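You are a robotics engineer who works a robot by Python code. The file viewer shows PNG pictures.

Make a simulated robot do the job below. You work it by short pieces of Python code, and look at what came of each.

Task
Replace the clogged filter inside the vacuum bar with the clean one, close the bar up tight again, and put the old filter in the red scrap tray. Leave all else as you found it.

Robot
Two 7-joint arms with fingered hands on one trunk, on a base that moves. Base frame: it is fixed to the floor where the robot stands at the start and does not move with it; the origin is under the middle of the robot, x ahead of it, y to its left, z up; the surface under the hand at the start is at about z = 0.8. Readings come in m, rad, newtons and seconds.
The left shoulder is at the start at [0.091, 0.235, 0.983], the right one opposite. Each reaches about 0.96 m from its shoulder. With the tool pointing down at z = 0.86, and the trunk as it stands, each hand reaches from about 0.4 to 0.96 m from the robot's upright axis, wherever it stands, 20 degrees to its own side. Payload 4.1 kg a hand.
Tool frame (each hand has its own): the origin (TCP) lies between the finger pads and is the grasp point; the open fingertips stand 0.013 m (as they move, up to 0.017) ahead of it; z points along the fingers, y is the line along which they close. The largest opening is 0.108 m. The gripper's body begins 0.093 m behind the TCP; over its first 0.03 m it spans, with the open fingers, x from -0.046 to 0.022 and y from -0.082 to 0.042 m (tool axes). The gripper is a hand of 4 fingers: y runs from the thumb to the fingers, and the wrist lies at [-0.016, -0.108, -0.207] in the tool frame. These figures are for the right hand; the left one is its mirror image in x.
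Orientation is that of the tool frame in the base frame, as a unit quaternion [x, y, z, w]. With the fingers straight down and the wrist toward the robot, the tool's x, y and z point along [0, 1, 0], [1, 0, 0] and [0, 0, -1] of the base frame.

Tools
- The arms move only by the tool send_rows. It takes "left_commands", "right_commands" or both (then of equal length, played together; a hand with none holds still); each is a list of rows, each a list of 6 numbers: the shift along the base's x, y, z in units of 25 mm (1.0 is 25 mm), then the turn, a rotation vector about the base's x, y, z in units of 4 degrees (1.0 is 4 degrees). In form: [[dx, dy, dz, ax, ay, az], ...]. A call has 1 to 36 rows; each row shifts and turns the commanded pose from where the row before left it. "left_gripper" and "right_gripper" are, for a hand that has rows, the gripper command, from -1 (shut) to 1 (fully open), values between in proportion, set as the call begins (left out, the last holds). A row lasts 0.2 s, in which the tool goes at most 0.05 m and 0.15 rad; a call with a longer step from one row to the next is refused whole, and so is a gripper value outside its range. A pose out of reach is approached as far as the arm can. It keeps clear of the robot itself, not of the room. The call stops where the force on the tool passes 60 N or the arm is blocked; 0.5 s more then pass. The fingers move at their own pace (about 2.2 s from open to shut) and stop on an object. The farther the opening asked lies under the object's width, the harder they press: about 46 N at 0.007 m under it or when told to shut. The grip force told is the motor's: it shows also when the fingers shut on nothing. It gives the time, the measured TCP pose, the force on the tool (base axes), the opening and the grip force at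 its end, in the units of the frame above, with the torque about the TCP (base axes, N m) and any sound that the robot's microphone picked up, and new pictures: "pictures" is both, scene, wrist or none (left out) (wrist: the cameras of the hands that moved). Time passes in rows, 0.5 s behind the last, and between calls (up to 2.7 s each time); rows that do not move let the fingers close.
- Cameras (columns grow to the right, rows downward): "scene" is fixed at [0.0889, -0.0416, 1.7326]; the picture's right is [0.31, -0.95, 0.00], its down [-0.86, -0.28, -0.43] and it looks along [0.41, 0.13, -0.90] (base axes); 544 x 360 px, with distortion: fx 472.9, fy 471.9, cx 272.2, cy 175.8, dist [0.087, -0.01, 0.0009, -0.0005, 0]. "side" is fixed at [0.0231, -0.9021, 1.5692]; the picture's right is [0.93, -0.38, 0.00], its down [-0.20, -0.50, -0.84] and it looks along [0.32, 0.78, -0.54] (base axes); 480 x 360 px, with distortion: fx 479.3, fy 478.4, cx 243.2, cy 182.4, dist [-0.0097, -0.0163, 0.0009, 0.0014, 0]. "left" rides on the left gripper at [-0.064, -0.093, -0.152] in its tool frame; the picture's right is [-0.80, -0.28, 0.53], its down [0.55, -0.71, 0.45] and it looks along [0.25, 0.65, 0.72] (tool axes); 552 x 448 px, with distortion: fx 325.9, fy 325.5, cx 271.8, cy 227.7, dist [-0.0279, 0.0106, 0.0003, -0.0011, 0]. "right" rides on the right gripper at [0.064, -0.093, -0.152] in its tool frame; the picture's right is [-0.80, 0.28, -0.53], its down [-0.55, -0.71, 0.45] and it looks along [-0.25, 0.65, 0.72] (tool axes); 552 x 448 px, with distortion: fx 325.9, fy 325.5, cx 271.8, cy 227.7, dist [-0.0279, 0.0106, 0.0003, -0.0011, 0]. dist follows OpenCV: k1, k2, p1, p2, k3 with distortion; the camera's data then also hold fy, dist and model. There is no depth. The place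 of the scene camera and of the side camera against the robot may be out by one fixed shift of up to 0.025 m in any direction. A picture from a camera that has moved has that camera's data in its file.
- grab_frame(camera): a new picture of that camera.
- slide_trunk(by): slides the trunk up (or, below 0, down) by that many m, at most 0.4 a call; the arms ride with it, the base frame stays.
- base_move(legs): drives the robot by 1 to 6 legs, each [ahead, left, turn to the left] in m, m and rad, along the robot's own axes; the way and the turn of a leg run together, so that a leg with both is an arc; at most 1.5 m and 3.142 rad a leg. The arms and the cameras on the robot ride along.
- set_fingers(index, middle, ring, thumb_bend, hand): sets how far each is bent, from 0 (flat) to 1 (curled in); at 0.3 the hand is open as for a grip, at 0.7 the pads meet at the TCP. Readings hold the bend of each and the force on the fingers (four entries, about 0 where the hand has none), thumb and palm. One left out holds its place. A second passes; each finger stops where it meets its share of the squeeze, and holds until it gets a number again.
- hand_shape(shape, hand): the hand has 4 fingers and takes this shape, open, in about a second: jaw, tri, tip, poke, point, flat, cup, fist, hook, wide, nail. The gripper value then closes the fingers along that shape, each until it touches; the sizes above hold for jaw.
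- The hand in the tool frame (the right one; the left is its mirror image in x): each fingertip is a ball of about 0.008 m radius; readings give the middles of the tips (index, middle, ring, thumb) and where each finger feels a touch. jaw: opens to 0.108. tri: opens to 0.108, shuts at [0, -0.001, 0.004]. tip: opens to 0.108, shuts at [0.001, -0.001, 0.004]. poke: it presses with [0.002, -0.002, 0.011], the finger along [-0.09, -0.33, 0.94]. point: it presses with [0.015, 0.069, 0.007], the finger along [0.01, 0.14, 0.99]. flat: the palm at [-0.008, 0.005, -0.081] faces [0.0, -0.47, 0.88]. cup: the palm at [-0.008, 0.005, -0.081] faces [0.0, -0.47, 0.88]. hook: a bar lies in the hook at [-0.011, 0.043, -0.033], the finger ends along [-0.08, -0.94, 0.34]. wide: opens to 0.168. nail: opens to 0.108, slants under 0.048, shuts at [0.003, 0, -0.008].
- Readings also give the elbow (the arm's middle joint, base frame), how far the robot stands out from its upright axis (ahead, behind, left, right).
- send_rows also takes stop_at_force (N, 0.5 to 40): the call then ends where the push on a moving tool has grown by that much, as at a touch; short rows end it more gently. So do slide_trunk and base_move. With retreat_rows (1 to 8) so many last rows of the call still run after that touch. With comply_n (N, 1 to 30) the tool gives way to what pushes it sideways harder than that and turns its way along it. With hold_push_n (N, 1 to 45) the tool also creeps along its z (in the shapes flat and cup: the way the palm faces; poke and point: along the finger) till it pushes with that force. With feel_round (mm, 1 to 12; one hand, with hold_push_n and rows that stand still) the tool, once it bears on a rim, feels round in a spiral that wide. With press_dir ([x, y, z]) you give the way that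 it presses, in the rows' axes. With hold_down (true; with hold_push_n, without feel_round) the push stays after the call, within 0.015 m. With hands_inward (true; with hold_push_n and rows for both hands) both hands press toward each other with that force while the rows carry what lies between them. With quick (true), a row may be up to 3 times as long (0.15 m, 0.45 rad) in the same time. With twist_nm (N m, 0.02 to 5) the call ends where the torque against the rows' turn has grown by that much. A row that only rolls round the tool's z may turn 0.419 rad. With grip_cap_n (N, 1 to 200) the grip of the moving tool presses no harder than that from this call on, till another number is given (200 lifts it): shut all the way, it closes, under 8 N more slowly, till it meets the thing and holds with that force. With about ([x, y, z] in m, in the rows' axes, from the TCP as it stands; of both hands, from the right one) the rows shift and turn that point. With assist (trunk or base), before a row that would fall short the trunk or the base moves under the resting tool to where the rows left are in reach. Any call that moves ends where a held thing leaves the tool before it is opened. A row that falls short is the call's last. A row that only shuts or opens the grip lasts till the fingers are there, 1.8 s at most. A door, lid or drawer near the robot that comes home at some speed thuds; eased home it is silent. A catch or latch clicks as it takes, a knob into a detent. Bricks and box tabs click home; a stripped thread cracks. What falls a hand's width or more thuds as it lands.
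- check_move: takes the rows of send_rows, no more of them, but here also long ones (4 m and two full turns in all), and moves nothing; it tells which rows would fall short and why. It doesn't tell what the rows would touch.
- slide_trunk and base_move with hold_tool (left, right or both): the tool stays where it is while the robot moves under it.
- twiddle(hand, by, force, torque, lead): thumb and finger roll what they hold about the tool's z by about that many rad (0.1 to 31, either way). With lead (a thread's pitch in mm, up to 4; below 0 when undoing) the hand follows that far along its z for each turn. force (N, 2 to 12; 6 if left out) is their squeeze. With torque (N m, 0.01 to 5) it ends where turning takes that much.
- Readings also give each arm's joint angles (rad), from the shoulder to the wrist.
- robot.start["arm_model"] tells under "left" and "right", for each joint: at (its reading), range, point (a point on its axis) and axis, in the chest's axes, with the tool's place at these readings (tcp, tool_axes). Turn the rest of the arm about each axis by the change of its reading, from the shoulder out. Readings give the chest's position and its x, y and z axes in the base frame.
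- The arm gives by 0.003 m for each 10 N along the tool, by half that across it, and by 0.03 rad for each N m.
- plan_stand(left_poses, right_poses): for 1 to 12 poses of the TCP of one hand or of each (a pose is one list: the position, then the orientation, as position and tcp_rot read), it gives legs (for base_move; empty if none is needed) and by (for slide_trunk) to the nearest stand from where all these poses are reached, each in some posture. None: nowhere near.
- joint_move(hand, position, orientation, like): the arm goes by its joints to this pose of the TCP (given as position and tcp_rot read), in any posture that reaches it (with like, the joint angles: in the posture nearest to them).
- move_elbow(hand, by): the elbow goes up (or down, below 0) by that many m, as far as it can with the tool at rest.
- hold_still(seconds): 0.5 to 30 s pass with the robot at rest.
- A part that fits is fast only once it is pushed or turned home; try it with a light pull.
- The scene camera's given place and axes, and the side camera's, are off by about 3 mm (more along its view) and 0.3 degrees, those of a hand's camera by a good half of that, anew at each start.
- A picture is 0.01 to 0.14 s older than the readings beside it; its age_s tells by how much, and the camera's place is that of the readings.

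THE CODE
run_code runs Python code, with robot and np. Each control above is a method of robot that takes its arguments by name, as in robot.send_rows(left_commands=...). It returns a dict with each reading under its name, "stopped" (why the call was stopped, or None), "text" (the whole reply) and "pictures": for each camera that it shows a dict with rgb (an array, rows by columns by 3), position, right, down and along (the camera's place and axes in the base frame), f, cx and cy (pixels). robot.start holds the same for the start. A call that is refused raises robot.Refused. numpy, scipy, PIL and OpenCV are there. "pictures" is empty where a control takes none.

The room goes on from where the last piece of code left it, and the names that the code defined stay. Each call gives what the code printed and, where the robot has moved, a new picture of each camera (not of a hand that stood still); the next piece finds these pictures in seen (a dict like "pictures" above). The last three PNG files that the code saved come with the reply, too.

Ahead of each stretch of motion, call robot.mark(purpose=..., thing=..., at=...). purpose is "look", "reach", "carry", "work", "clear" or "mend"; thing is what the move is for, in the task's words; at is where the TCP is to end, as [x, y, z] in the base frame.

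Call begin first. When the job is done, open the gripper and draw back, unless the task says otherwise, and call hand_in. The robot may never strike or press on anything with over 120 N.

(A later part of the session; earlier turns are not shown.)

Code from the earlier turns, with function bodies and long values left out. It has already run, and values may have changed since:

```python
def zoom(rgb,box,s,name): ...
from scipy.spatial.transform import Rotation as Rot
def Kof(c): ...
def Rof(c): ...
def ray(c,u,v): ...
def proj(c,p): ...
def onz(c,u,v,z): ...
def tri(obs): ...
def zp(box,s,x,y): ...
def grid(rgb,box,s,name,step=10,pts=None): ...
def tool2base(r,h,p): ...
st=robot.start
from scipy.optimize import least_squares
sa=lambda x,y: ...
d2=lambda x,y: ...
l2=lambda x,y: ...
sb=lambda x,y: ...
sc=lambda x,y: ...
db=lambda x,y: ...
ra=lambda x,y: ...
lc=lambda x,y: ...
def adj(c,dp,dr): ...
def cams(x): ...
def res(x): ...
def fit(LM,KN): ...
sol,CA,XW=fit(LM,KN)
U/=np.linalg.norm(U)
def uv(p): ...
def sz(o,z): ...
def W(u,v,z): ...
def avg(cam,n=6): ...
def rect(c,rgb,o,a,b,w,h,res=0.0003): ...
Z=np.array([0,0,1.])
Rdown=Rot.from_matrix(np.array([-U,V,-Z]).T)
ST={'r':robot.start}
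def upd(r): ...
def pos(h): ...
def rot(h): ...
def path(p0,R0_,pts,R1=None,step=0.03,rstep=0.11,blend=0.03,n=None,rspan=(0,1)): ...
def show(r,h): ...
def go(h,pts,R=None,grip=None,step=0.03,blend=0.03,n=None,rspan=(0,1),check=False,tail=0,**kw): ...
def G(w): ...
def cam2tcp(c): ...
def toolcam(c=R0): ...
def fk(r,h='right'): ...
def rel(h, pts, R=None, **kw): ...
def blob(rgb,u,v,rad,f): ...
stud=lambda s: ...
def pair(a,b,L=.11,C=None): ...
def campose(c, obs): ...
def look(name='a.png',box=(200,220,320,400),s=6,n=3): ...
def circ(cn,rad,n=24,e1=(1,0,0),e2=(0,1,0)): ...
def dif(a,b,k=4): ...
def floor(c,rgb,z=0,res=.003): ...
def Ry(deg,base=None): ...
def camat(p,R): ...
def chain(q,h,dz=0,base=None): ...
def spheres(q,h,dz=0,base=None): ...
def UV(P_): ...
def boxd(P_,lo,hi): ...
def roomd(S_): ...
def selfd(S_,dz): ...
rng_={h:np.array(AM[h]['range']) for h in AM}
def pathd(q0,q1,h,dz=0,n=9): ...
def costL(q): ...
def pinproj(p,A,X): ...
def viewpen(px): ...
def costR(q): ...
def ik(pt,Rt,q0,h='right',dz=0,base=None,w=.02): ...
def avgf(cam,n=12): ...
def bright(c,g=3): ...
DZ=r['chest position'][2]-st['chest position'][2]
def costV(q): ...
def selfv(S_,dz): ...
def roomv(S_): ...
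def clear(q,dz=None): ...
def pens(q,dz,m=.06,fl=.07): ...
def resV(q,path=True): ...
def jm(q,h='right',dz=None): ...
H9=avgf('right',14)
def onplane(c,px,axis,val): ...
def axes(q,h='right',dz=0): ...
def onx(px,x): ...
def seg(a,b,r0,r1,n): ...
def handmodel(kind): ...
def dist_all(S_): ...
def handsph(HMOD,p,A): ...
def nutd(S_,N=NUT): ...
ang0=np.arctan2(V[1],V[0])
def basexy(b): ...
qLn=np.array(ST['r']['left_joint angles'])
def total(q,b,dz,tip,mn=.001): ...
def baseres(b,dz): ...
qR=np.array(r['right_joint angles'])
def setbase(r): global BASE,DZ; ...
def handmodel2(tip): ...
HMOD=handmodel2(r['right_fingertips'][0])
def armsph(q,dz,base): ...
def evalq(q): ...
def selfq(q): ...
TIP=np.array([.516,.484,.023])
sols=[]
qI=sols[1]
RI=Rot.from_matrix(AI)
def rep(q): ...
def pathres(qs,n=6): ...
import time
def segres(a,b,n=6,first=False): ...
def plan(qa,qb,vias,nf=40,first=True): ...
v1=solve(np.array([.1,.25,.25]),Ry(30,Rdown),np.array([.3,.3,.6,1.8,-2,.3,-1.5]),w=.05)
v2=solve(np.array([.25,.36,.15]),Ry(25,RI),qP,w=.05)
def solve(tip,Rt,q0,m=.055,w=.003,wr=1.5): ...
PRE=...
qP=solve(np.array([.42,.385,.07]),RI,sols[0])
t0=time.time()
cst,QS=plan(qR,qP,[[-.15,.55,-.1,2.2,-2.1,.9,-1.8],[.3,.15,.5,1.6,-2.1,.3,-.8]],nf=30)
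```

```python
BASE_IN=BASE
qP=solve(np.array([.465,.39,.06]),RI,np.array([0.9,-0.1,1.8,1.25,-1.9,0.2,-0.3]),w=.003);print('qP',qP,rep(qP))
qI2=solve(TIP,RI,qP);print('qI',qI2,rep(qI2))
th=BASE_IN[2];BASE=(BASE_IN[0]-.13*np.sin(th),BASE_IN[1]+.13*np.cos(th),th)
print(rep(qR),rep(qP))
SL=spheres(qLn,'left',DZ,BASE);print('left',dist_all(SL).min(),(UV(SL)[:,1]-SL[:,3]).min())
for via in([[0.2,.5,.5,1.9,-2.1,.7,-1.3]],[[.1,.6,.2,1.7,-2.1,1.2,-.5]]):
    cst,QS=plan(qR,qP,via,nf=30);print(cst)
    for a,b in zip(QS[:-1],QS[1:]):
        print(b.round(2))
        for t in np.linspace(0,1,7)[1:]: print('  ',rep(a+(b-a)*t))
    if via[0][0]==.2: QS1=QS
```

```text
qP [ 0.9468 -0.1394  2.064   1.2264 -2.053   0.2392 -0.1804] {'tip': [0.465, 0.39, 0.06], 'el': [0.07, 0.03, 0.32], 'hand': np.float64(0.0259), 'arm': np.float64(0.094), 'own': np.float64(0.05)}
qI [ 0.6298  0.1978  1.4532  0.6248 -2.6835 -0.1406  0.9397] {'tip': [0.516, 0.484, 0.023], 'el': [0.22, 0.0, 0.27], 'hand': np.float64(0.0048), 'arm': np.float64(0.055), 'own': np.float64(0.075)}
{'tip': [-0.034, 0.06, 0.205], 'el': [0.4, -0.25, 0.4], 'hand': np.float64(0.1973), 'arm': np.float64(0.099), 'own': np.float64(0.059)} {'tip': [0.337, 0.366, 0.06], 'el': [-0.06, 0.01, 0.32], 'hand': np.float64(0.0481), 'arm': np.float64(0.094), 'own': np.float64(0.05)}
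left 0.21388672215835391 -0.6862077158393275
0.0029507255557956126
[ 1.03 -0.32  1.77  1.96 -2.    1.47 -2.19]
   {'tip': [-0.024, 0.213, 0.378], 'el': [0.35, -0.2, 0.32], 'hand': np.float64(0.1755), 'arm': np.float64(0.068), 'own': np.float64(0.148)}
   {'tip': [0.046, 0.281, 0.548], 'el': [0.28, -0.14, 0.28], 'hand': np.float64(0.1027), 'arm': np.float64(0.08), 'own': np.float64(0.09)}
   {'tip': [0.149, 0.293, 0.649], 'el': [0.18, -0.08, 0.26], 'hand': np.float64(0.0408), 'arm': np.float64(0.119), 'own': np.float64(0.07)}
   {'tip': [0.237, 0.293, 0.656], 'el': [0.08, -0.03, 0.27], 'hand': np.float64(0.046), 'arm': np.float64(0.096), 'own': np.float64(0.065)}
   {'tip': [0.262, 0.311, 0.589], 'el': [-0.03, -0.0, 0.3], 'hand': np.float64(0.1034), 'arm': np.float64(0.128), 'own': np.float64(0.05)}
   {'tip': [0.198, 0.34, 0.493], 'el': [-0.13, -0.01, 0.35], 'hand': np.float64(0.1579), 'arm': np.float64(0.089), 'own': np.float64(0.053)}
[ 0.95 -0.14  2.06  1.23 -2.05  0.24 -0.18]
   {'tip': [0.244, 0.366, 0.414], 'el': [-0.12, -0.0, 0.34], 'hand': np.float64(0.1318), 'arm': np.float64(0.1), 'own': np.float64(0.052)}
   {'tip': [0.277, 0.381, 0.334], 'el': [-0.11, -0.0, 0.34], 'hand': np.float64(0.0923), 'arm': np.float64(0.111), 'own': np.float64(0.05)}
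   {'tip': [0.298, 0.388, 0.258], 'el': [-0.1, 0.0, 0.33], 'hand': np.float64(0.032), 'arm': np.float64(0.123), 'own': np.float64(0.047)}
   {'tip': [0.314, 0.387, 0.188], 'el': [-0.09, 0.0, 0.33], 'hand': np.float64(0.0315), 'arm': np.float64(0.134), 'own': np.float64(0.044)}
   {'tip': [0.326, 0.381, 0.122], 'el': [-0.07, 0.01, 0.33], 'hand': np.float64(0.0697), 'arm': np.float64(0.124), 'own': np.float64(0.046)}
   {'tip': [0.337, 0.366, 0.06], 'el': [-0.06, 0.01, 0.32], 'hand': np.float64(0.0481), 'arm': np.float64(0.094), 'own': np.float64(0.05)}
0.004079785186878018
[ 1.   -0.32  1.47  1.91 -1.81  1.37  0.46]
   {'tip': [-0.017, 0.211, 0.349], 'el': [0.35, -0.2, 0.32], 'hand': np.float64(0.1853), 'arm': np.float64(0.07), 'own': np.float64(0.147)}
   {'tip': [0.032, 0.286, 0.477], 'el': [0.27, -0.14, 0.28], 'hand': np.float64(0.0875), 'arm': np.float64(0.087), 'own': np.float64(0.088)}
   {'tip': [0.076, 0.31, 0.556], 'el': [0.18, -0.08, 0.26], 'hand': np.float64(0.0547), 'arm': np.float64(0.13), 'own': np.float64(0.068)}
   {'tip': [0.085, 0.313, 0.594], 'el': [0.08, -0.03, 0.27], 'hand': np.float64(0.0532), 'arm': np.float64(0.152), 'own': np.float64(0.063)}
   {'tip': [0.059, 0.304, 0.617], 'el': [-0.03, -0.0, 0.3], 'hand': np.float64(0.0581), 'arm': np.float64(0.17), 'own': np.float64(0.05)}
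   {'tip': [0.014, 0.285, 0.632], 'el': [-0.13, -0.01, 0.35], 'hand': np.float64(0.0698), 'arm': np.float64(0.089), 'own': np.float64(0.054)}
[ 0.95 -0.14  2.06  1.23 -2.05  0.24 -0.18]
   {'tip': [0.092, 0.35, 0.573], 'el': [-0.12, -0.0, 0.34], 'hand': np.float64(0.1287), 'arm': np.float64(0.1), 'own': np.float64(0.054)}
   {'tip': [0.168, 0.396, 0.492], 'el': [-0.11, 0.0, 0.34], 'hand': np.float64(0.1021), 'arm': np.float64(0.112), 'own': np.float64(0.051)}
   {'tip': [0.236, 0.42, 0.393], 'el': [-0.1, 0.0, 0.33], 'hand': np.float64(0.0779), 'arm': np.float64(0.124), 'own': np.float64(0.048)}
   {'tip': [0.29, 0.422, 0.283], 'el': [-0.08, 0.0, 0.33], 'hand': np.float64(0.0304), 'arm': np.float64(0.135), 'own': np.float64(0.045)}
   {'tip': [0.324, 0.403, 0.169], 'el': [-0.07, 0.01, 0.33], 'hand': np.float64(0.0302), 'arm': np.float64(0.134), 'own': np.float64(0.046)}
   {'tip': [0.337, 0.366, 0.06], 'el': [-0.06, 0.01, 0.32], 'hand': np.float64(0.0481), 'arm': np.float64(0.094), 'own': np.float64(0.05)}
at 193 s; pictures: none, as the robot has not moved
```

```python
def segres(a,b,n=6,first=False):
    o=[];P0=chain(a,'right',DZ,BASE)[0][7];P1=chain(b,'right',DZ,BASE)[0][7]
    for t in np.linspace(0,1,n+1)[1:]:
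        q=a+(b-a)*t;Sa_,Sh,p,A=evalq(q);tp=UV(Sh[:1])[0]
        dv=p[7]-P0;e=(P1-P0)/max(1e-6,np.linalg.norm(P1-P0));dev=np.linalg.norm(dv-np.clip(dv@e,0,np.linalg.norm(P1-P0))*e)
        o+=[np.maximum(0,.07-dist_all(Sa_)),np.maximum(0,.048-dist_all(Sh[::2])),np.maximum(0,.047-selfq(q)),[max(0,dev-.1),max(0,min(P0[2],P1[2])-.03-p[7][2]),.2*max(0,tp[2]-.4)]]
    return np.concatenate(o)
res_=[]
for via in([[.5,.1,1.,1.5,-2.1,.6,-1.]],[[.3,.3,.5,1.5,-2.1,.0,-1.5]],[[0,.5,.1,1.9,-2.1,.5,-1.5],[.7,-.1,1.4,1.4,-2.1,.4,-.7]]):
    cst,QS=plan(qR,qP,via,nf=30);print(cst);res_.append((cst,QS))
    for a,b in zip(QS[:-1],QS[1:]):
        print(b.round(2))
        for t in np.linspace(0,1,6)[1:]: print('  ',rep(a+(b-a)*t))
```

```text
0.09739207454620813
[ 0.78 -0.08  1.6   1.82 -1.96  1.93 -0.17]
   {'tip': [0.029, 0.227, 0.34], 'el': [0.35, -0.2, 0.33], 'hand': np.float64(0.1736), 'arm': np.float64(0.067), 'own': np.float64(0.148)}
   {'tip': [0.124, 0.294, 0.443], 'el': [0.28, -0.14, 0.28], 'hand': np.float64(0.0896), 'arm': np.float64(0.073), 'own': np.float64(0.091)}
   {'tip': [0.187, 0.3, 0.463], 'el': [0.19, -0.08, 0.25], 'hand': np.float64(0.0848), 'arm': np.float64(0.079), 'own': np.float64(0.066)}
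   {'tip': [0.17, 0.285, 0.432], 'el': [0.09, -0.04, 0.26], 'hand': np.float64(0.0534), 'arm': np.float64(0.059), 'own': np.float64(0.057)}
   {'tip': [0.081, 0.256, 0.406], 'el': [-0.02, -0.01, 0.29], 'hand': np.float64(0.0787), 'arm': np.float64(0.111), 'own': np.float64(0.041)}
[ 0.95 -0.14  2.06  1.23 -2.05  0.24 -0.18]
   {'tip': [0.155, 0.325, 0.399], 'el': [-0.03, -0.01, 0.29], 'hand': np.float64(0.0892), 'arm': np.float64(0.107), 'own': np.float64(0.043)}
   {'tip': [0.234, 0.372, 0.355], 'el': [-0.04, -0.0, 0.3], 'hand': np.float64(0.0984), 'arm': np.float64(0.118), 'own': np.float64(0.044)}
   {'tip': [0.3, 0.395, 0.276], 'el': [-0.05, 0.0, 0.31], 'hand': np.float64(0.0356), 'arm': np.float64(0.144), 'own': np.float64(0.046)}
   {'tip': [0.338, 0.393, 0.172], 'el': [-0.05, 0.0, 0.31], 'hand': np.float64(0.0345), 'arm': np.float64(0.126), 'own': np.float64(0.048)}
   {'tip': [0.337, 0.366, 0.06], 'el': [-0.06, 0.01, 0.32], 'hand': np.float64(0.0481), 'arm': np.float64(0.094), 'own': np.float64(0.05)}
0.09404777831325009
[ 0.78 -0.07  1.58  1.81 -1.87  1.93  0.28]
   {'tip': [0.031, 0.225, 0.335], 'el': [0.35, -0.2, 0.33], 'hand': np.float64(0.1734), 'arm': np.float64(0.067), 'own': np.float64(0.149)}
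   {'tip': [0.12, 0.287, 0.431], 'el': [0.28, -0.14, 0.28], 'hand': np.float64(0.0907), 'arm': np.float64(0.073), 'own': np.float64(0.091)}
   {'tip': [0.166, 0.288, 0.454], 'el': [0.19, -0.09, 0.26], 'hand': np.float64(0.094), 'arm': np.float64(0.08), 'own': np.float64(0.066)}
   {'tip': [0.139, 0.266, 0.444], 'el': [0.09, -0.04, 0.26], 'hand': np.float64(0.0512), 'arm': np.float64(0.062), 'own': np.float64(0.058)}
   {'tip': [0.067, 0.229, 0.444], 'el': [-0.02, -0.01, 0.29], 'hand': np.float64(0.077), 'arm': np.float64(0.113), 'own': np.float64(0.042)}
[ 0.95 -0.14  2.06  1.23 -2.05  0.24 -0.18]
   {'tip': [0.145, 0.307, 0.435], 'el': [-0.03, -0.01, 0.29], 'hand': np.float64(0.0882), 'arm': np.float64(0.107), 'own': np.float64(0.044)}
   {'tip': [0.23, 0.364, 0.385], 'el': [-0.04, -0.0, 0.3], 'hand': np.float64(0.102), 'arm': np.float64(0.117), 'own': np.float64(0.045)}
   {'tip': [0.3, 0.393, 0.296], 'el': [-0.04, 0.0, 0.31], 'hand': np.float64(0.0529), 'arm': np.float64(0.143), 'own': np.float64(0.047)}
   {'tip': [0.339, 0.394, 0.182], 'el': [-0.05, 0.0, 0.31], 'hand': np.float64(0.0283), 'arm': np.float64(0.126), 'own': np.float64(0.048)}
   {'tip': [0.337, 0.366, 0.06], 'el': [-0.06, 0.01, 0.32], 'hand': np.float64(0.0481), 'arm': np.float64(0.094), 'own': np.float64(0.05)}
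0.002157595370002082
[ 0.19  0.48  0.69  1.82 -2.76  1.02 -1.45]
   {'tip': [0.02, 0.195, 0.263], 'el': [0.38, -0.23, 0.36], 'hand': np.float64(0.2224), 'arm': np.float64(0.084), 'own': np.float64(0.161)}
   {'tip': [0.103, 0.294, 0.33], 'el': [0.35, -0.21, 0.32], 'hand': np.float64(0.1487), 'arm': np.float64(0.074), 'own': np.float64(0.143)}
   {'tip': [0.206, 0.352, 0.38], 'el': [0.31, -0.19, 0.29], 'hand': np.float64(0.1464), 'arm': np.float64(0.07), 'own': np.float64(0.111)}
   {'tip': [0.313, 0.372, 0.393], 'el': [0.27, -0.17, 0.26], 'hand': np.float64(0.114), 'arm': np.float64(0.071), 'own': np.float64(0.079)}
   {'tip': [0.403, 0.367, 0.36], 'el': [0.23, -0.14, 0.25], 'hand': np.float64(0.0534), 'arm': np.float64(0.073), 'own': np.float64(0.047)}
[ 0.95 -0.17  1.9   1.65 -2.23  1.06 -2.02]
   {'tip': [0.429, 0.369, 0.396], 'el': [0.18, -0.1, 0.24], 'hand': np.float64(0.0479), 'arm': np.float64(0.071), 'own': np.float64(0.048)}
   {'tip': [0.444, 0.365, 0.4], 'el': [0.12, -0.06, 0.25], 'hand': np.float64(0.0519), 'arm': np.float64(0.068), 'own': np.float64(0.052)}
   {'tip': [0.44, 0.362, 0.376], 'el': [0.05, -0.03, 0.27], 'hand': np.float64(0.0546), 'arm': np.float64(0.078), 'own': np.float64(0.056)}
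   {'tip': [0.41, 0.364, 0.332], 'el': [-0.01, -0.0, 0.29], 'hand': np.float64(0.0542), 'arm': np.float64(0.095), 'own': np.float64(0.051)}
   {'tip': [0.351, 0.368, 0.277], 'el': [-0.07, 0.01, 0.33], 'hand': np.float64(0.0578), 'arm': np.float64(0.147), 'own': np.float64(0.047)}
[ 0.95 -0.14  2.06  1.23 -2.05  0.24 -0.18]
   {'tip': [0.354, 0.369, 0.221], 'el': [-0.07, 0.01, 0.32], 'hand': np.float64(0.0476), 'arm': np.float64(0.149), 'own': np.float64(0.047)}
   {'tip': [0.349, 0.371, 0.172], 'el': [-0.07, 0.01, 0.32], 'hand': np.float64(0.0472), 'arm': np.float64(0.151), 'own': np.float64(0.048)}
   {'tip': [0.342, 0.373, 0.131], 'el': [-0.07, 0.01, 0.32], 'hand': np.float64(0.0498), 'arm': np.float64(0.136), 'own': np.float64(0.049)}
   {'tip': [0.338, 0.372, 0.095], 'el': [-0.06, 0.01, 0.32], 'hand': np.float64(0.0711), 'arm': np.float64(0.115), 'own': np.float64(0.049)}
   {'tip': [0.337, 0.366, 0.06], 'el': [-0.06, 0.01, 0.32], 'hand': np.float64(0.0481), 'arm': np.float64(0.094), 'own': np.float64(0.05)}
at 193 s; pictures: none, as the robot has not moved
```

```python
QS=res_[0][1]
r=upd(robot.base_move(legs=[[0,0.13,0]]));show(r,'right');setbase(r);print(BASE,r['robot x, y, heading'])
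def worst(a,b,n=14):
    R_=[rep(a+(b-a)*t) for t in np.linspace(0,1,n)];return [min(x[k] for x in R_) for k in('hand','arm','own')]
def jm(q):
    q0=np.array(ST['r']['right_joint angles']);w=worst(q0,q);print('clearance',w)
    assert w[0]>.015 and w[1]>.03 and w[2]>.025
    p,A=chain(q,'right',DZ,BASE)
    r=upd(robot.joint_move(hand='right',position=list(p[7]),orientation=list(Rot.from_matrix(A).as_quat()),like=list(map(float,q))));show(r,'right')
    print(r['right_joint angles'],q.round(3),'elbow',uv(r['right_elbow']),'chest',r['chest position']);setbase(r);return r
r=jm(QS[1])
```

```text
t 194.2 stopped None | uv [ 0.005  -0.0409  0.2011] rot err [16.65 20.14 17.35] F [-0.3, -0.9, -0.7] T [-0.02, 0.0, 0.0] open 0.0536 ff 0.1 [0.0, 0.1, 0.0, 0.0, 0.0, 0.0]
(np.float64(-0.014772250811061927), np.float64(0.15886816107512441), np.float64(0.48082174889073986)) [-0.0111, 0.1659, 0.475]
clearance [np.float64(0.052), np.float64(0.058), np.float64(0.041)]
t 199.4 stopped stopped (right hand): the arm was blocked (forearm on something outside); the commanded pose is now the measured one | uv [0.1605 0.2549 0.4454] rot err [ -72.15 -108.11   62.13] F [0.1, -0.4, 0.2] T [0.01, 0.0, -0.02] open 0.0536 ff 0.0 [0.1, 0.1, 0.0, 0.0, 0.1, 0.1]
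   > the right forearm leant on something, up to 62 N
   > hardest press of base, trunk or arm so far: 60 N
   > stops so far: 1
   > stopped (right hand): the arm was blocked (forearm on something outside); the commanded pose is now the measured one
[-0.162, 1.449, -0.197, 1.855, -2.196, -0.602, 1.484] [ 0.777 -0.08   1.6    1.824 -1.959  1.927 -0.172] elbow [ 0.4316 -0.2061  0.5125] chest [-0.0128, 0.1645, 0.5699]
at 199 s; hardest press of base, trunk or arm so far: 60 N; pictures: scene, right, left, side
```

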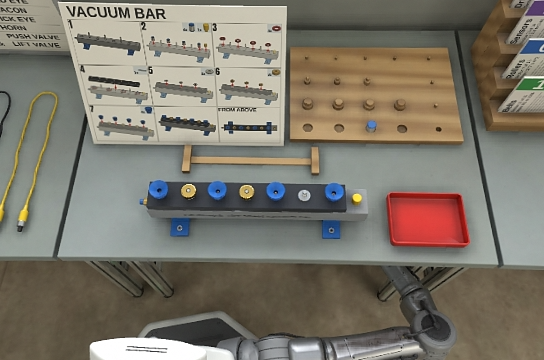

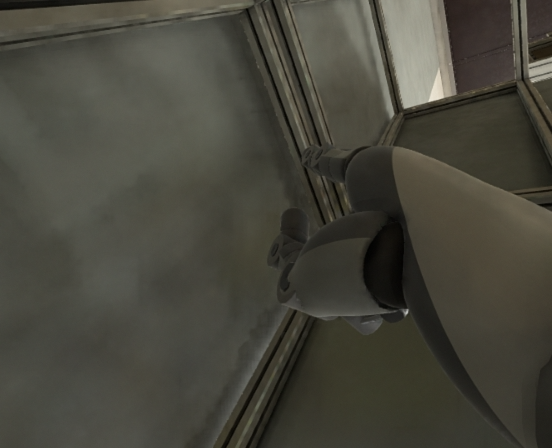

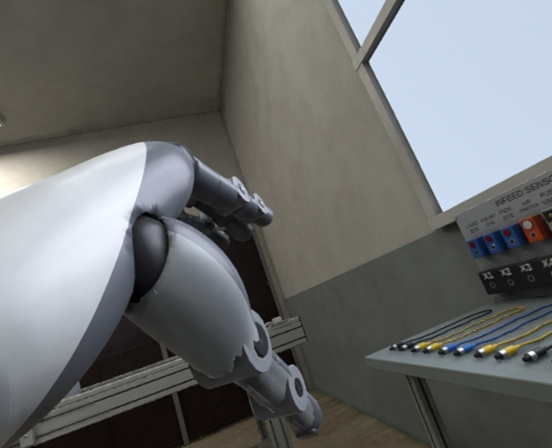

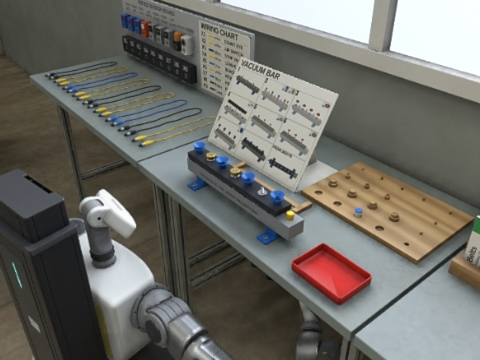

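```python
r=upd(robot.hold_still(seconds=.5));show(r,'right');setbase(r);qR=np.array(r['right_joint angles'])
Sa_,Sh,p,A=evalq(qR);print(UV(p).round(3));print(dist_all(Sa_).round(3),rep(qR))
def jac(q):
    p,A=chain(q,'right',DZ,BASE);ax=Rot.from_euler('z',BASE[2]).apply(axes(q))
    return np.vstack([np.cross(ax,p[7]-p[:7]).T,ax.T]),p,A
def swivel(q,dz_,n=12):
    out=[q.copy()];J,p0,A0=jac(q);z0=p0[3][2]
    for k in range(400):
        J,p,A=jac(q);nv=np.linalg.svd(J)[2][-1];p2=chain(q+.01*nv,'right',DZ,BASE)[0]
        if (p2[3][2]-p[3][2])*dz_<0: nv=-nv
        e=np.r_[p0[7]-p[7],Rot.from_matrix(A0@A.T).as_rotvec()];q=q+.02*nv+np.linalg.pinv(J)@e;out.append(q.copy())
        if abs(p[3][2]-z0)>=abs(dz_): break
    return out
for q in swivel(qR,-.24)[::8]: print(q.round(2),rep(q))
# how well does a least-change model foretell the arm's rows?
def follow(q,pts,R1,n=40,rspan=(0,1),blend=.03):
    J,p,A=jac(q);P_=p[7].copy();Rc=Rot.from_matrix(A);out=[q.copy()]
    for row in path(P_,Rc,pts,R1,n=n,rspan=rspan,blend=blend):
        P_=P_+np.array(row[:3])*.025;Rc=Rot.from_rotvec(np.array(row[3:])*np.radians(4))*Rc
        for it in range(3):
            J,p,A=jac(q);e=np.r_[P_-p[7],(Rc*Rot.from_matrix(A).inv()).as_rotvec()]
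            q=np.clip(q+J.T@np.linalg.solve(J@J.T+1e-5*np.eye(6),e),rng_['right'][:,0],rng_['right'][:,1])
        out.append(q.copy())
    return out
sv=(BASE,DZ);BASE=(0,0,0);DZ=0
print(follow(np.array(st['right_joint angles']),[W(.11,0,1.0),W(.11,0,.95)],Rdown,rspan=(0,.8),blend=.05)[-1],'was [1.803, 0.794, -0.997, 2.105, -1.717, 1.642, -1.724]')
q_=np.array([2.169,0.529,-1.529,1.803,-1.356,1.852,-0.651]);p_=chain(q_,'right')[0][7];t_=W(.5,-.25,.88)
print(follow(q_,[p_+.05*Z,W(.35,-.1,.99),t_+.05*Z,t_],Ry(-15,Rdown),rspan=(.1,.9),blend=.1)[-1],'was [2.145, 2.532, -1.803, 2.379, -1.487, 1.281, -2.89]')
BASE,DZ=sv
```

```text
t 200.0 stopped None | uv [0.1602 0.2549 0.4453] rot err [ -72.15 -108.11   62.13] F [0.1, -0.2, 0.0] T [0.01, -0.02, 0.0] open 0.0536 ff 0.1 [0.0, 0.0, 0.0, 0.1, 0.1, 0.1]
   > left_mean force: [0.01, -0.1, 0.06]
   > right_mean force: [0.12, 0.13, -0.29]
   > hardest press of base, trunk or arm so far: 60 N
   > stops so far: 1
[[-0.014 -0.289  0.567]
 [ 0.059 -0.279  0.567]
 [ 0.172 -0.265  0.554]
 [ 0.432 -0.204  0.512]
 [ 0.416 -0.102  0.474]
 [ 0.27   0.057  0.383]
 [ 0.237  0.098  0.397]
 [ 0.161  0.254  0.444]]
[ 0.186  0.19   0.195  0.186  0.152  0.091  0.048  0.008 -0.017 -0.005  0.018  0.05   0.088] {'tip': [0.065, 0.247, 0.4], 'el': [0.43, -0.2, 0.51], 'hand': np.float64(0.0916), 'arm': np.float64(-0.017), 'own': np.float64(0.274)}
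[-0.16  1.45 -0.2   1.86 -2.2  -0.6   1.48] {'tip': [0.065, 0.247, 0.4], 'el': [0.43, -0.2, 0.51], 'hand': np.float64(0.0916), 'arm': np.float64(-0.017), 'own': np.float64(0.274)}
[-0.19  1.4  -0.12  1.87 -2.29 -0.55  1.55] {'tip': [0.065, 0.247, 0.4], 'el': [0.43, -0.21, 0.5], 'hand': np.float64(0.0916), 'arm': np.float64(-0.011), 'own': np.float64(0.272)}
[-0.21  1.35 -0.05  1.88 -2.38 -0.5   1.63] {'tip': [0.065, 0.247, 0.4], 'el': [0.43, -0.22, 0.48], 'hand': np.float64(0.0916), 'arm': np.float64(-0.006), 'own': np.float64(0.268)}
[-0.23  1.31  0.01  1.89 -2.49 -0.45  1.71] {'tip': [0.065, 0.247, 0.4], 'el': [0.43, -0.23, 0.47], 'hand': np.float64(0.0916), 'arm': np.float64(0.0), 'own': np.float64(0.259)}
[-0.24  1.27  0.06  1.91 -2.59 -0.41  1.8 ] {'tip': [0.065, 0.247, 0.4], 'el': [0.42, -0.23, 0.45], 'hand': np.float64(0.0916), 'arm': np.float64(0.003), 'own': np.float64(0.25)}
[-0.24  1.23  0.11  1.93 -2.7  -0.38  1.9 ] {'tip': [0.065, 0.247, 0.4], 'el': [0.42, -0.24, 0.44], 'hand': np.float64(0.0916), 'arm': np.float64(0.007), 'own': np.float64(0.242)}
[-0.25  1.2   0.15  1.95 -2.81 -0.35  2.  ] {'tip': [0.065, 0.247, 0.4], 'el': [0.42, -0.24, 0.43], 'hand': np.float64(0.0916), 'arm': np.float64(0.012), 'own': np.float64(0.234)}
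[-0.25  1.17  0.18  1.98 -2.92 -0.32  2.1 ] {'tip': [0.065, 0.247, 0.4], 'el': [0.41, -0.25, 0.42], 'hand': np.float64(0.0916), 'arm': np.float64(0.017), 'own': np.float64(0.227)}
[-0.25  1.14  0.2   2.   -3.03 -0.3   2.2 ] {'tip': [0.065, 0.247, 0.4], 'el': [0.41, -0.25, 0.41], 'hand': np.float64(0.0916), 'arm': np.float64(0.022), 'own': np.float64(0.22)}
[-0.26  1.11  0.23  2.02 -3.15 -0.28  2.3 ] {'tip': [0.065, 0.247, 0.4], 'el': [0.41, -0.25, 0.41], 'hand': np.float64(0.0916), 'arm': np.float64(0.028), 'own': np.float64(0.214)}
[-0.26  1.09  0.25  2.05 -3.26 -0.27  2.41] {'tip': [0.065, 0.247, 0.4], 'el': [0.4, -0.25, 0.4], 'hand': np.float64(0.0916), 'arm': np.float64(0.034), 'own': np.float64(0.207)}
[-0.26  1.06  0.26  2.07 -3.38 -0.26  2.51] {'tip': [0.065, 0.247, 0.4], 'el': [0.4, -0.26, 0.39], 'hand': np.float64(0.0916), 'arm': np.float64(0.041), 'own': np.float64(0.201)}
[-0.26  1.04  0.27  2.09 -3.49 -0.25  2.61] {'tip': [0.065, 0.247, 0.4], 'el': [0.39, -0.26, 0.38], 'hand': np.float64(0.0916), 'arm': np.float64(0.047), 'own': np.float64(0.195)}
[-0.26  1.01  0.28  2.11 -3.61 -0.24  2.72] {'tip': [0.065, 0.247, 0.4], 'el': [0.39, -0.26, 0.37], 'hand': np.float64(0.0916), 'arm': np.float64(0.054), 'own': np.float64(0.188)}
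[-0.25  0.99  0.29  2.13 -3.73 -0.24  2.82] {'tip': [0.065, 0.247, 0.4], 'el': [0.39, -0.26, 0.37], 'hand': np.float64(0.0916), 'arm': np.float64(0.061), 'own': np.float64(0.182)}
[-0.25  0.96  0.29  2.15 -3.84 -0.24  2.92] {'tip': [0.065, 0.247, 0.4], 'el': [0.38, -0.27, 0.36], 'hand': np.float64(0.0916), 'arm': np.float64(0.068), 'own': np.float64(0.174)}
[-0.25  0.93  0.3   2.17 -3.96 -0.25  3.02] {'tip': [0.065, 0.247, 0.4], 'el': [0.37, -0.27, 0.35], 'hand': np.float64(0.0916), 'arm': np.float64(0.075), 'own': np.float64(0.166)}
[-0.24  0.89  0.31  2.18 -4.08 -0.27  3.12] {'tip': [0.065, 0.247, 0.4], 'el': [0.37, -0.27, 0.34], 'hand': np.float64(0.0916), 'arm': np.float64(0.082), 'own': np.float64(0.156)}
[-0.23  0.85  0.32  2.19 -4.2  -0.3   3.22] {'tip': [0.065, 0.247, 0.4], 'el': [0.36, -0.27, 0.32], 'hand': np.float64(0.0916), 'arm': np.float64(0.09), 'own': np.float64(0.144)}
[-0.22  0.79  0.33  2.2  -4.31 -0.34  3.3 ] {'tip': [0.065, 0.247, 0.4], 'el': [0.34, -0.27, 0.31], 'hand': np.float64(0.0916), 'arm': np.float64(0.099), 'own': np.float64(0.128)}
[-0.2   0.72  0.36  2.21 -4.41 -0.41  3.37] {'tip': [0.065, 0.247, 0.4], 'el': [0.32, -0.27, 0.29], 'hand': np.float64(0.0916), 'arm': np.float64(0.108), 'own': np.float64(0.109)}
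[-0.17  0.64  0.4   2.22 -4.5  -0.49  3.42] {'tip': [0.065, 0.247, 0.4], 'el': [0.3, -0.27, 0.27], 'hand': np.float64(0.0916), 'arm': np.float64(0.118), 'own': np.float64(0.087)}
[ 1.7223  0.7335 -0.894   2.0938 -1.7621  1.7465 -1.7493] was [1.803, 0.794, -0.997, 2.105, -1.717, 1.642, -1.724]
[ 1.9287  2.5266 -1.683   2.3818 -1.4258  1.154  -2.923 ] was [2.145, 2.532, -1.803, 2.379, -1.487, 1.281, -2.89]
at 200 s; hardest press of base, trunk or arm so far: 60 N; pictures: scene, side
```

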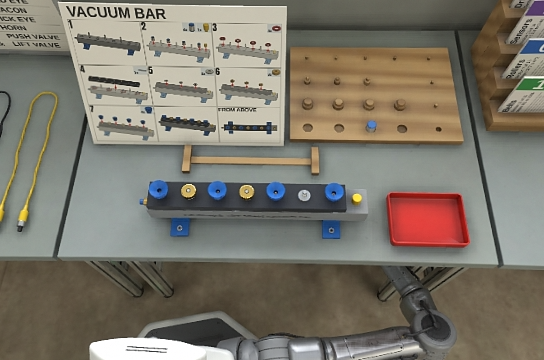

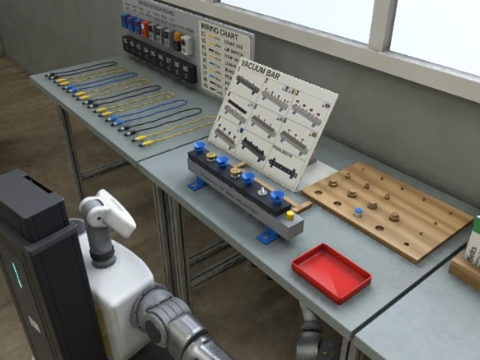

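```python
def basexy(b):
    p=W(b[0],b[1],0);th=ang0+b[2];c0=np.array(st['chest position'])[:2]
    ch=p[:2]+Rot.from_euler('z',th).as_matrix()[:2,:2]@[.004,0];t=ch-Rot.from_euler('z',th).as_matrix()[:2,:2]@c0
    return (t[0],t[1],th)
def curb(r=None):
    r=r or ST['r'];x=r['robot x, y, heading'];cx=r['chest axes'][0];return np.r_[uv([x[0],x[1],0])[:2],np.arctan2(cx[1],cx[0])-ang0]
print(curb(),basexy(curb()),BASE)
def circle(q,n=260,d=.03):
    J,p0,A0=jac(q);res=[]
    for sg in(1,-1):
        x=q.copy();last=None
        for k in range(n):
            J,p,A=jac(x);nv=np.linalg.svd(J)[2][-1]
            if last is None: nv=nv*sg*np.sign(nv[2])
            elif nv@last<0: nv=-nv
            last=nv;e=np.r_[p0[7]-p[7],Rot.from_matrix(A0@A.T).as_rotvec()];x=x+d*nv+np.linalg.pinv(J)@e
            if (x<rng_['right'][:,0]).any() or (x>rng_['right'][:,1]).any(): break
            if k%25==0: res.append((sg*k,x.copy()))
    return [x for k,x in sorted(res,key=lambda a:a[0])]
sv=(BASE,DZ)
for b,dz in[((-.15,-.34,.66),-.46),((-.12,-.33,.66),-.40)]:
    BASE=basexy(b);DZ=dz;print('STAND',b,dz);SL=spheres(qLn,'left',DZ,BASE);print('left',dist_all(SL).min().round(3),(UV(SL)[:,1]-SL[:,3]).min().round(3))
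    for tip in(TIP,np.array([.45,.38,.06])):
        q=solve(tip,RI,np.array([0.2,0.7,0.,0.7,-1.24,-0.6,0.63]));print(' sh',UV(evalq(q)[2])[1].round(3))
        for x in circle(q): print('  ',x.round(2),rep(x))
BASE,DZ=sv
```

```text
np.float64(0.052), 'own': np.float64(0.065)}
   [ 0.09  0.55  1.24  0.84 -0.52 -0.32 -0.48] {'tip': [0.516, 0.484, 0.024], 'el': [0.14, 0.04, 0.2], 'hand': np.float64(0.0047), 'arm': np.float64(0.07), 'own': np.float64(0.049)}
   [ 0.28  0.55  1.58  0.88 -0.33 -0.32 -1.09] {'tip': [0.516, 0.484, 0.024], 'el': [0.11, 0.09, 0.21], 'hand': np.float64(0.0047), 'arm': np.float64(0.064), 'own': np.float64(0.052)}
   [ 0.45  0.62  1.91  0.92 -0.12 -0.36 -1.7 ] {'tip': [0.516, 0.484, 0.024], 'el': [0.09, 0.13, 0.24], 'hand': np.float64(0.0047), 'arm': np.float64(0.033), 'own': np.float64(0.086)}
   [ 0.6   0.76  2.27  0.95  0.03 -0.42 -2.3 ] {'tip': [0.516, 0.484, 0.024], 'el': [0.09, 0.17, 0.29], 'hand': np.float64(0.0046), 'arm': np.float64(0.003), 'own': np.float64(0.13)}
 sh [ 0.001 -0.145  0.51 ]
   [ 0.37  1.65 -2.11  1.57 -0.11 -1.05  2.2 ] {'tip': [0.45, 0.38, 0.06], 'el': [0.28, 0.13, 0.51], 'hand': np.float64(0.037), 'arm': np.float64(0.026), 'own': np.float64(0.276)}
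   [-0.08  1.66 -1.54  1.57 -0.13 -1.05  2.05] {'tip': [0.45, 0.38, 0.06], 'el': [0.3, 0.09, 0.51], 'hand': np.float64(0.037), 'arm': np.float64(0.027), 'own': np.float64(0.277)}
   [-0.51  1.59 -0.96  1.55 -0.16 -1.04  1.86] {'tip': [0.45, 0.38, 0.06], 'el': [0.33, 0.05, 0.5], 'hand': np.float64(0.037), 'arm': np.float64(0.019), 'own': np.float64(0.269)}
   [-0.79  1.36 -0.41  1.52 -0.24 -1.01  1.53] {'tip': [0.45, 0.38, 0.06], 'el': [0.36, -0.02, 0.46], 'hand': np.float64(0.037), 'arm': np.float64(-0.023), 'own': np.float64(0.237)}
   [-0.8   1.    0.02  1.5  -0.36 -0.93  1.06] {'tip': [0.45, 0.38, 0.06], 'el': [0.36, -0.11, 0.37], 'hand': np.float64(0.0371), 'arm': np.float64(0.008), 'own': np.float64(0.161)}
   [-0.63  0.62  0.42  1.49 -0.44 -0.8   0.51] {'tip': [0.45, 0.38, 0.06], 'el': [0.29, -0.16, 0.26], 'hand': np.float64(0.037), 'arm': np.float64(0.063), 'own': np.float64(0.06)}
   [-0.65  0.65  0.39  1.49 -0.44 -0.81  0.55] {'tip': [0.45, 0.38, 0.06], 'el': [0.3, -0.16, 0.26], 'hand': np.float64(0.0371), 'arm': np.float64(0.058), 'own': np.float64(0.067)}
   [-0.39  0.36  0.78  1.5  -0.42 -0.7  -0.03] {'tip': [0.45, 0.38, 0.06], 'el': [0.19, -0.15, 0.18], 'hand': np.float64(0.037), 'arm': np.float64(0.079), 'own': np.float64(-0.008)}
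   [-0.11  0.22  1.14  1.53 -0.31 -0.64 -0.59] {'tip': [0.45, 0.38, 0.06], 'el': [0.1, -0.09, 0.14], 'hand': np.float64(0.037), 'arm': np.float64(0.054), 'own': np.float64(-0.038)}
   [ 0.17  0.19  1.51  1.57 -0.15 -0.64 -1.16] {'tip': [0.45, 0.38, 0.06], 'el': [0.03, -0.01, 0.14], 'hand': np.float64(0.037), 'arm': np.float64(0.062), 'own': np.float64(-0.04)}
   [ 0.46  0.28  1.87  1.6   0.   -0.7  -1.72] {'tip': [0.45, 0.38, 0.06], 'el': [-0.01, 0.08, 0.18], 'hand': np.float64(0.037), 'arm': np.float64(0.093), 'own': np.float64(0.025)}
   [ 0.71  0.48  2.22  1.61  0.1  -0.8  -2.27] {'tip': [0.45, 0.38, 0.06], 'el': [-0.02, 0.16, 0.26], 'hand': np.float64(0.037), 'arm': np.float64(0.07), 'own': np.float64(0.105)}
STAND (-0.12, -0.33, 0.66) -0.4
left 0.261 -0.824
 sh [ 0.027 -0.128  0.566]
   [ 0.46  1.22 -2.52  0.88  0.13 -0.66  2.46] {'tip': [0.516, 0.484, 0.023], 'el': [0.24, 0.17, 0.43], 'hand': np.float64(0.0047), 'arm': np.float64(-0.022), 'own': np.float64(0.23)}
   [ 0.2   1.29 -1.91  0.85  0.   -0.68  2.14] {'tip': [0.516, 0.484, 0.023], 'el': [0.28, 0.13, 0.43], 'hand': np.float64(0.0047), 'arm': np.float64(-0.025), 'own': np.float64(0.235)}
   [-0.07  1.25 -1.3   0.81 -0.14 -0.68  1.84] {'tip': [0.516, 0.484, 0.023], 'el': [0.31, 0.08, 0.42], 'hand': np.float64(0.0048), 'arm': np.float64(-0.019), 'own': np.float64(0.223)}
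   [-0.25  1.11 -0.7   0.76 -0.34 -0.63  1.52] {'tip': [0.516, 0.484, 0.023], 'el': [0.32, 0.04, 0.38], 'hand': np.float64(0.0048), 'arm': np.float64(-0.012), 'own': np.float64(0.193)}
   [-0.29  0.9  -0.13  0.71 -0.59 -0.54  1.18] {'tip': [0.516, 0.484, 0.023], 'el': [0.3, 0.0, 0.33], 'hand': np.float64(0.0048), 'arm': np.float64(0.011), 'own': np.float64(0.148)}
   [-0.2   0.69  0.46  0.66 -0.91 -0.39  0.82] {'tip': [0.516, 0.484, 0.023], 'el': [0.25, -0.01, 0.28], 'hand': np.float64(0.0048), 'arm': np.float64(0.053), 'own': np.float64(0.1)}
   [-0.21  0.7   0.42  0.67 -0.88 -0.4   0.85] {'tip': [0.516, 0.484, 0.023], 'el': [0.26, -0.01, 0.28], 'hand': np.float64(0.0048), 'arm': np.float64(0.053), 'own': np.float64(0.103)}
   [-0.04  0.55  1.01  0.64 -1.2  -0.22  0.5 ] {'tip': [0.516, 0.484, 0.023], 'el': [0.2, 0.01, 0.25], 'hand': np.float64(0.0047), 'arm': np.float64(0.048), 'own': np.float64(0.07)}
   [ 0.16  0.5   1.54  0.63 -1.39 -0.05  0.1 ] {'tip': [0.516, 0.484, 0.023], 'el': [0.15, 0.06, 0.25], 'hand': np.float64(0.0047), 'arm': np.float64(0.051), 'own': np.float64(0.061)}
   [ 0.24  0.51  1.62  0.67 -0.94 -0.07 -0.47] {'tip': [0.516, 0.484, 0.023], 'el': [0.13, 0.08, 0.26], 'hand': np.float64(0.0047), 'arm': np.float64(0.069), 'own': np.float64(0.064)}
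   [ 0.31  0.52  1.69  0.74 -0.48 -0.13 -1.04] {'tip': [0.516, 0.484, 0.023], 'el': [0.12, 0.1, 0.26], 'hand': np.float64(0.0047), 'arm': np.float64(0.066), 'own': np.float64(0.071)}
   [ 0.39  0.55  1.86  0.83 -0.08 -0.21 -1.64] {'tip': [0.516, 0.484, 0.023], 'el': [0.11, 0.12, 0.28], 'hand': np.float64(0.0047), 'arm': np.float64(0.037), 'own': np.float64(0.091)}
   [ 0.5   0.63  2.15  0.89  0.2  -0.31 -2.24] {'tip': [0.516, 0.484, 0.023], 'el': [0.11, 0.15, 0.31], 'hand': np.float64(0.0047), 'arm': np.float64(0.006), 'own': np.float64(0.122)}
   [ 0.6   0.79  2.55  0.92  0.32 -0.44 -2.82] {'tip': [0.516, 0.484, 0.023], 'el': [0.13, 0.18, 0.35], 'hand': np.float64(0.0047), 'arm': np.float64(-0.019), 'own': np.float64(0.163)}
 sh [ 0.03  -0.134  0.569]
   [ 0.44  1.48 -2.25  1.52 -0.03 -1.13  2.27] {'tip': [0.45, 0.38, 0.06], 'el': [0.28, 0.16, 0.52], 'hand': np.float64(0.037), 'arm': np.float64(0.025), 'own': np.float64(0.271)}
   [ 0.04  1.51 -1.66  1.51 -0.1  -1.13  2.05] {'tip': [0.45, 0.38, 0.06], 'el': [0.32, 0.11, 0.51], 'hand': np.float64(0.037), 'arm': np.float64(0.025), 'own': np.float64(0.274)}
   [-0.36  1.44 -1.08  1.48 -0.18 -1.12  1.82] {'tip': [0.45, 0.38, 0.06], 'el': [0.36, 0.06, 0.5], 'hand': np.float64(0.037), 'arm': np.float64(0.0), 'own': np.float64(0.269)}
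   [-0.63  1.22 -0.52  1.44 -0.31 -1.06  1.5 ] {'tip': [0.45, 0.38, 0.06], 'el': [0.38, -0.02, 0.45], 'hand': np.float64(0.037), 'arm': np.float64(-0.037), 'own': np.float64(0.239)}
   [-0.68  0.88 -0.05  1.4  -0.49 -0.94  1.08] {'tip': [0.45, 0.38, 0.06], 'el': [0.36, -0.1, 0.37], 'hand': np.float64(0.0371), 'arm': np.float64(0.003), 'own': np.float64(0.162)}
   [-0.55  0.52  0.39  1.38 -0.63 -0.75  0.59] {'tip': [0.45, 0.38, 0.06], 'el': [0.28, -0.15, 0.28], 'hand': np.float64(0.0371), 'arm': np.float64(0.068), 'own': np.float64(0.062)}
   [-0.56  0.54  0.36  1.38 -0.62 -0.76  0.63] {'tip': [0.45, 0.38, 0.06], 'el': [0.29, -0.15, 0.29], 'hand': np.float64(0.0371), 'arm': np.float64(0.062), 'own': np.float64(0.069)}
   [-0.33  0.26  0.79  1.39 -0.64 -0.58  0.08] {'tip': [0.45, 0.38, 0.06], 'el': [0.18, -0.14, 0.22], 'hand': np.float64(0.037), 'arm': np.float64(0.088), 'own': np.float64(-0.009)}
   [-0.08  0.13  1.16  1.43 -0.48 -0.48 -0.47] {'tip': [0.45, 0.38, 0.06], 'el': [0.1, -0.09, 0.19], 'hand': np.float64(0.037), 'arm': np.float64(0.093), 'own': np.float64(-0.043)}
   [ 0.16  0.11  1.48  1.48 -0.23 -0.47 -1.05] {'tip': [0.45, 0.38, 0.06], 'el': [0.04, -0.03, 0.19], 'hand': np.float64(0.037), 'arm': np.float64(0.099), 'own': np.float64(-0.037)}
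   [ 0.39  0.16  1.8   1.53  0.02 -0.54 -1.63] {'tip': [0.45, 0.38, 0.06], 'el': [0.0, 0.04, 0.22], 'hand': np.float64(0.037), 'arm': np.float64(0.096), 'own': np.float64(0.011)}
   [ 0.61  0.32  2.15  1.56  0.21 -0.66 -2.19] {'tip': [0.45, 0.38, 0.06], 'el': [-0.01, 0.12, 0.27], 'hand': np.float64(0.037), 'arm': np.float64(0.074), 'own': np.float64(0.082)}
   [ 0.8   0.58  2.52  1.57  0.28 -0.83 -2.72] {'tip': [0.45, 0.38, 0.06], 'el': [0.02, 0.2, 0.35], 'hand': np.float64(0.0369), 'arm': np.float64(0.05), 'own': np.float64(0.159)}
at 200 s; hardest press of base, trunk or arm so far: 60 N; pictures: none, as the robot has not moved
```

```python
setbase(ST['r']);print(curb())
def tcp_for(tip,Rt): return W(*tip)-Rt.apply(HMOD[0,:3])
print(np.degrees((RI*rot('right').inv()).magnitude()))
p0=pos('right')
for tip,Rt in[((.12,.33,.16),RI),((.2,.33,.14),Ry(10,RI)),((.2,.33,.14),Ry(-15,RI))]:
    pts=[p0-.08*U,tcp_for(tip,Rt)]
    qs=follow(qR,pts,Rt,n=30,rspan=(.1,1),blend=.06);print(tip)
    for q in qs[::3]: print('  ',q.round(2),rep(q))
    go('right',pts,Rt,rspan=(.1,1),blend=.06,check=True)
```

```text
[-0.1621 -0.3924  0.1858]
108.0449700468349
(0.12, 0.33, 0.16)
   [-0.16  1.45 -0.2   1.86 -2.2  -0.6   1.48] {'tip': [0.065, 0.247, 0.4], 'el': [0.43, -0.2, 0.51], 'hand': np.float64(0.0916), 'arm': np.float64(-0.017), 'own': np.float64(0.274)}
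   [-0.15  1.43 -0.2   1.87 -2.19 -0.57  1.46] {'tip': [0.055, 0.247, 0.4], 'el': [0.43, -0.2, 0.5], 'hand': np.float64(0.1014), 'arm': np.float64(-0.014), 'own': np.float64(0.273)}
   [-0.11  1.33 -0.19  1.93 -2.15 -0.46  1.35] {'tip': [0.024, 0.249, 0.402], 'el': [0.42, -0.2, 0.47], 'hand': np.float64(0.1358), 'arm': np.float64(0.002), 'own': np.float64(0.253)}
   [-0.13  0.72  0.03  2.03 -1.94 -0.02  0.83] {'tip': [-0.011, 0.263, 0.388], 'el': [0.31, -0.24, 0.28], 'hand': np.float64(0.2087), 'arm': np.float64(0.112), 'own': np.float64(0.1)}
   [-0.12  0.15  0.27  2.05 -2.13  0.27  0.71] {'tip': [-0.003, 0.278, 0.356], 'el': [0.13, -0.28, 0.19], 'hand': np.float64(0.1772), 'arm': np.float64(0.109), 'own': np.float64(-0.056)}
   [-0.08 -0.19  0.42  2.05 -2.35  0.33  0.74] {'tip': [0.014, 0.293, 0.323], 'el': [-0.0, -0.29, 0.19], 'hand': np.float64(0.1459), 'arm': np.float64(0.108), 'own': np.float64(-0.142)}
   [ 0.02 -0.4   0.6   2.03 -2.54  0.31  0.78] {'tip': [0.054, 0.31, 0.293], 'el': [-0.08, -0.27, 0.21], 'hand': np.float64(0.1169), 'arm': np.float64(0.126), 'own': np.float64(-0.122)}
   [ 0.21 -0.4   0.85  2.05 -2.86  0.3   1.02] {'tip': [0.161, 0.329, 0.317], 'el': [-0.09, -0.21, 0.22], 'hand': np.float64(0.1125), 'arm': np.float64(0.136), 'own': np.float64(-0.114)}
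   [ 0.57 -0.4   1.3   2.12 -2.86  0.24  0.95] {'tip': [0.312, 0.289, 0.409], 'el': [-0.11, -0.12, 0.26], 'hand': np.float64(0.1668), 'arm': np.float64(0.123), 'own': np.float64(-0.073)}
   [ 0.98 -0.4   1.83  2.11 -2.86  0.14  0.89] {'tip': [0.403, 0.214, 0.373], 'el': [-0.15, -0.04, 0.34], 'hand': np.float64(0.1049), 'arm': np.float64(0.068), 'own': np.float64(0.029)}
   [ 1.08 -0.4   1.97  1.98 -2.82  0.14  0.82] {'tip': [0.376, 0.255, 0.301], 'el': [-0.16, -0.02, 0.36], 'hand': np.float64(0.0657), 'arm': np.float64(0.056), 'own': np.float64(0.047)}
every row is in reach
right fingertips at the last pose, as now bent (base frame): [[0.759, 0.1, 0.162], [0.646, 0.085, 0.197], [0.644, 0.08, 0.214], [0.691, 0.083, 0.163]]
(0.2, 0.33, 0.14)
   [-0.16  1.45 -0.2   1.86 -2.2  -0.6   1.48] {'tip': [0.065, 0.247, 0.4], 'el': [0.43, -0.2, 0.51], 'hand': np.float64(0.0916), 'arm': np.float64(-0.017), 'own': np.float64(0.274)}
   [-0.14  1.43 -0.2   1.87 -2.19 -0.57  1.46] {'tip': [0.053, 0.247, 0.4], 'el': [0.43, -0.2, 0.5], 'hand': np.float64(0.1027), 'arm': np.float64(-0.014), 'own': np.float64(0.273)}
   [-0.1   1.32 -0.19  1.94 -2.15 -0.44  1.34] {'tip': [0.019, 0.248, 0.401], 'el': [0.42, -0.2, 0.47], 'hand': np.float64(0.1404), 'arm': np.float64(0.004), 'own': np.float64(0.251)}
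   [-0.15  0.88 -0.04  1.99 -1.98 -0.15  0.97] {'tip': [0.002, 0.26, 0.374], 'el': [0.35, -0.24, 0.32], 'hand': np.float64(0.2002), 'arm': np.float64(0.08), 'own': np.float64(0.143)}
   [-0.18  0.4   0.18  1.99 -1.98  0.12  0.75] {'tip': [0.025, 0.273, 0.34], 'el': [0.22, -0.29, 0.22], 'hand': np.float64(0.1716), 'arm': np.float64(0.137), 'own': np.float64(0.013)}
   [-0.13  0.03  0.4   1.99 -2.18  0.32  0.78] {'tip': [0.054, 0.287, 0.305], 'el': [0.09, -0.29, 0.18], 'hand': np.float64(0.1425), 'arm': np.float64(0.104), 'own': np.float64(-0.098)}
   [-0.04 -0.22  0.61  1.98 -2.38  0.41  0.85] {'tip': [0.087, 0.301, 0.267], 'el': [-0.01, -0.28, 0.19], 'hand': np.float64(0.1178), 'arm': np.float64(0.107), 'own': np.float64(-0.141)}
   [ 0.12 -0.4   0.86  1.95 -2.59  0.46  0.95] {'tip': [0.124, 0.314, 0.226], 'el': [-0.08, -0.24, 0.21], 'hand': np.float64(0.1032), 'arm': np.float64(0.123), 'own': np.float64(-0.12)}
   [ 0.31 -0.4   1.11  1.93 -2.86  0.5   1.14] {'tip': [0.201, 0.328, 0.203], 'el': [-0.09, -0.19, 0.22], 'hand': np.float64(0.0894), 'arm': np.float64(0.138), 'own': np.float64(-0.107)}
   [ 0.52 -0.4   1.38  1.88 -2.86  0.51  1.13] {'tip': [0.252, 0.334, 0.206], 'el': [-0.11, -0.13, 0.25], 'hand': np.float64(0.0828), 'arm': np.float64(0.135), 'own': np.float64(-0.083)}
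   [ 0.66 -0.4   1.56  1.85 -2.86  0.5   1.01] {'tip': [0.275, 0.332, 0.194], 'el': [-0.12, -0.1, 0.27], 'hand': np.float64(0.0857), 'arm': np.float64(0.111), 'own': np.float64(-0.061)}
every row is in reach
right fingertips at the last pose, as now bent (base frame): [[0.782, 0.023, 0.142], [0.674, -0.011, 0.178], [0.673, -0.016, 0.194], [0.719, -0.004, 0.143]]
(0.2, 0.33, 0.14)
   [-0.16  1.45 -0.2   1.86 -2.2  -0.6   1.48] {'tip': [0.065, 0.247, 0.4], 'el': [0.43, -0.2, 0.51], 'hand': np.float64(0.0916), 'arm': np.float64(-0.017), 'own': np.float64(0.274)}
   [-0.14  1.43 -0.2   1.87 -2.19 -0.57  1.46] {'tip': [0.054, 0.247, 0.4], 'el': [0.43, -0.2, 0.5], 'hand': np.float64(0.1023), 'arm': np.float64(-0.014), 'own': np.float64(0.273)}
   [-0.1   1.32 -0.19  1.93 -2.14 -0.44  1.34] {'tip': [0.02, 0.249, 0.401], 'el': [0.42, -0.2, 0.46], 'hand': np.float64(0.14), 'arm': np.float64(0.005), 'own': np.float64(0.25)}
   [-0.14  0.7   0.02  2.01 -1.96 -0.07  0.82] {'tip': [-0.005, 0.266, 0.381], 'el': [0.3, -0.25, 0.27], 'hand': np.float64(0.2014), 'arm': np.float64(0.119), 'own': np.float64(0.093)}
   [-0.14  0.14  0.24  2.01 -2.07  0.14  0.62] {'tip': [0.014, 0.284, 0.349], 'el': [0.12, -0.29, 0.19], 'hand': np.float64(0.1674), 'arm': np.float64(0.109), 'own': np.float64(-0.061)}
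   [-0.08 -0.23  0.42  1.98 -2.23  0.16  0.59] {'tip': [0.043, 0.302, 0.314], 'el': [-0.01, -0.29, 0.19], 'hand': np.float64(0.1341), 'arm': np.float64(0.106), 'own': np.float64(-0.14)}
   [ 0.08 -0.4   0.67  1.92 -2.37  0.11  0.58] {'tip': [0.109, 0.321, 0.293], 'el': [-0.08, -0.25, 0.21], 'hand': np.float64(0.1066), 'arm': np.float64(0.121), 'own': np.float64(-0.12)}
   [ 0.41 -0.4   1.08  1.91 -2.5   0.04  0.58] {'tip': [0.259, 0.324, 0.345], 'el': [-0.1, -0.16, 0.23], 'hand': np.float64(0.1351), 'arm': np.float64(0.15), 'own': np.float64(-0.095)}
   [ 0.81 -0.4   1.59  1.85 -2.46 -0.07  0.51] {'tip': [0.37, 0.281, 0.333], 'el': [-0.14, -0.07, 0.3], 'hand': np.float64(0.0892), 'arm': np.float64(0.087), 'own': np.float64(-0.017)}
   [ 1.   -0.4   1.83  1.67 -2.44 -0.18  0.47] {'tip': [0.345, 0.303, 0.234], 'el': [-0.16, -0.03, 0.34], 'hand': np.float64(0.0695), 'arm': np.float64(0.065), 'own': np.float64(0.038)}
   [ 1.05 -0.4   1.9   1.6  -2.45 -0.22  0.47] {'tip': [0.326, 0.312, 0.202], 'el': [-0.16, -0.03, 0.36], 'hand': np.float64(0.0887), 'arm': np.float64(0.059), 'own': np.float64(0.044)}
every row is in reach
right fingertips at the last pose, as now bent (base frame): [[0.782, 0.023, 0.142], [0.669, 0.037, 0.178], [0.666, 0.033, 0.194], [0.713, 0.024, 0.143]]
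at 200 s; hardest press of base, trunk or arm so far: 60 N; pictures: scene, side
```

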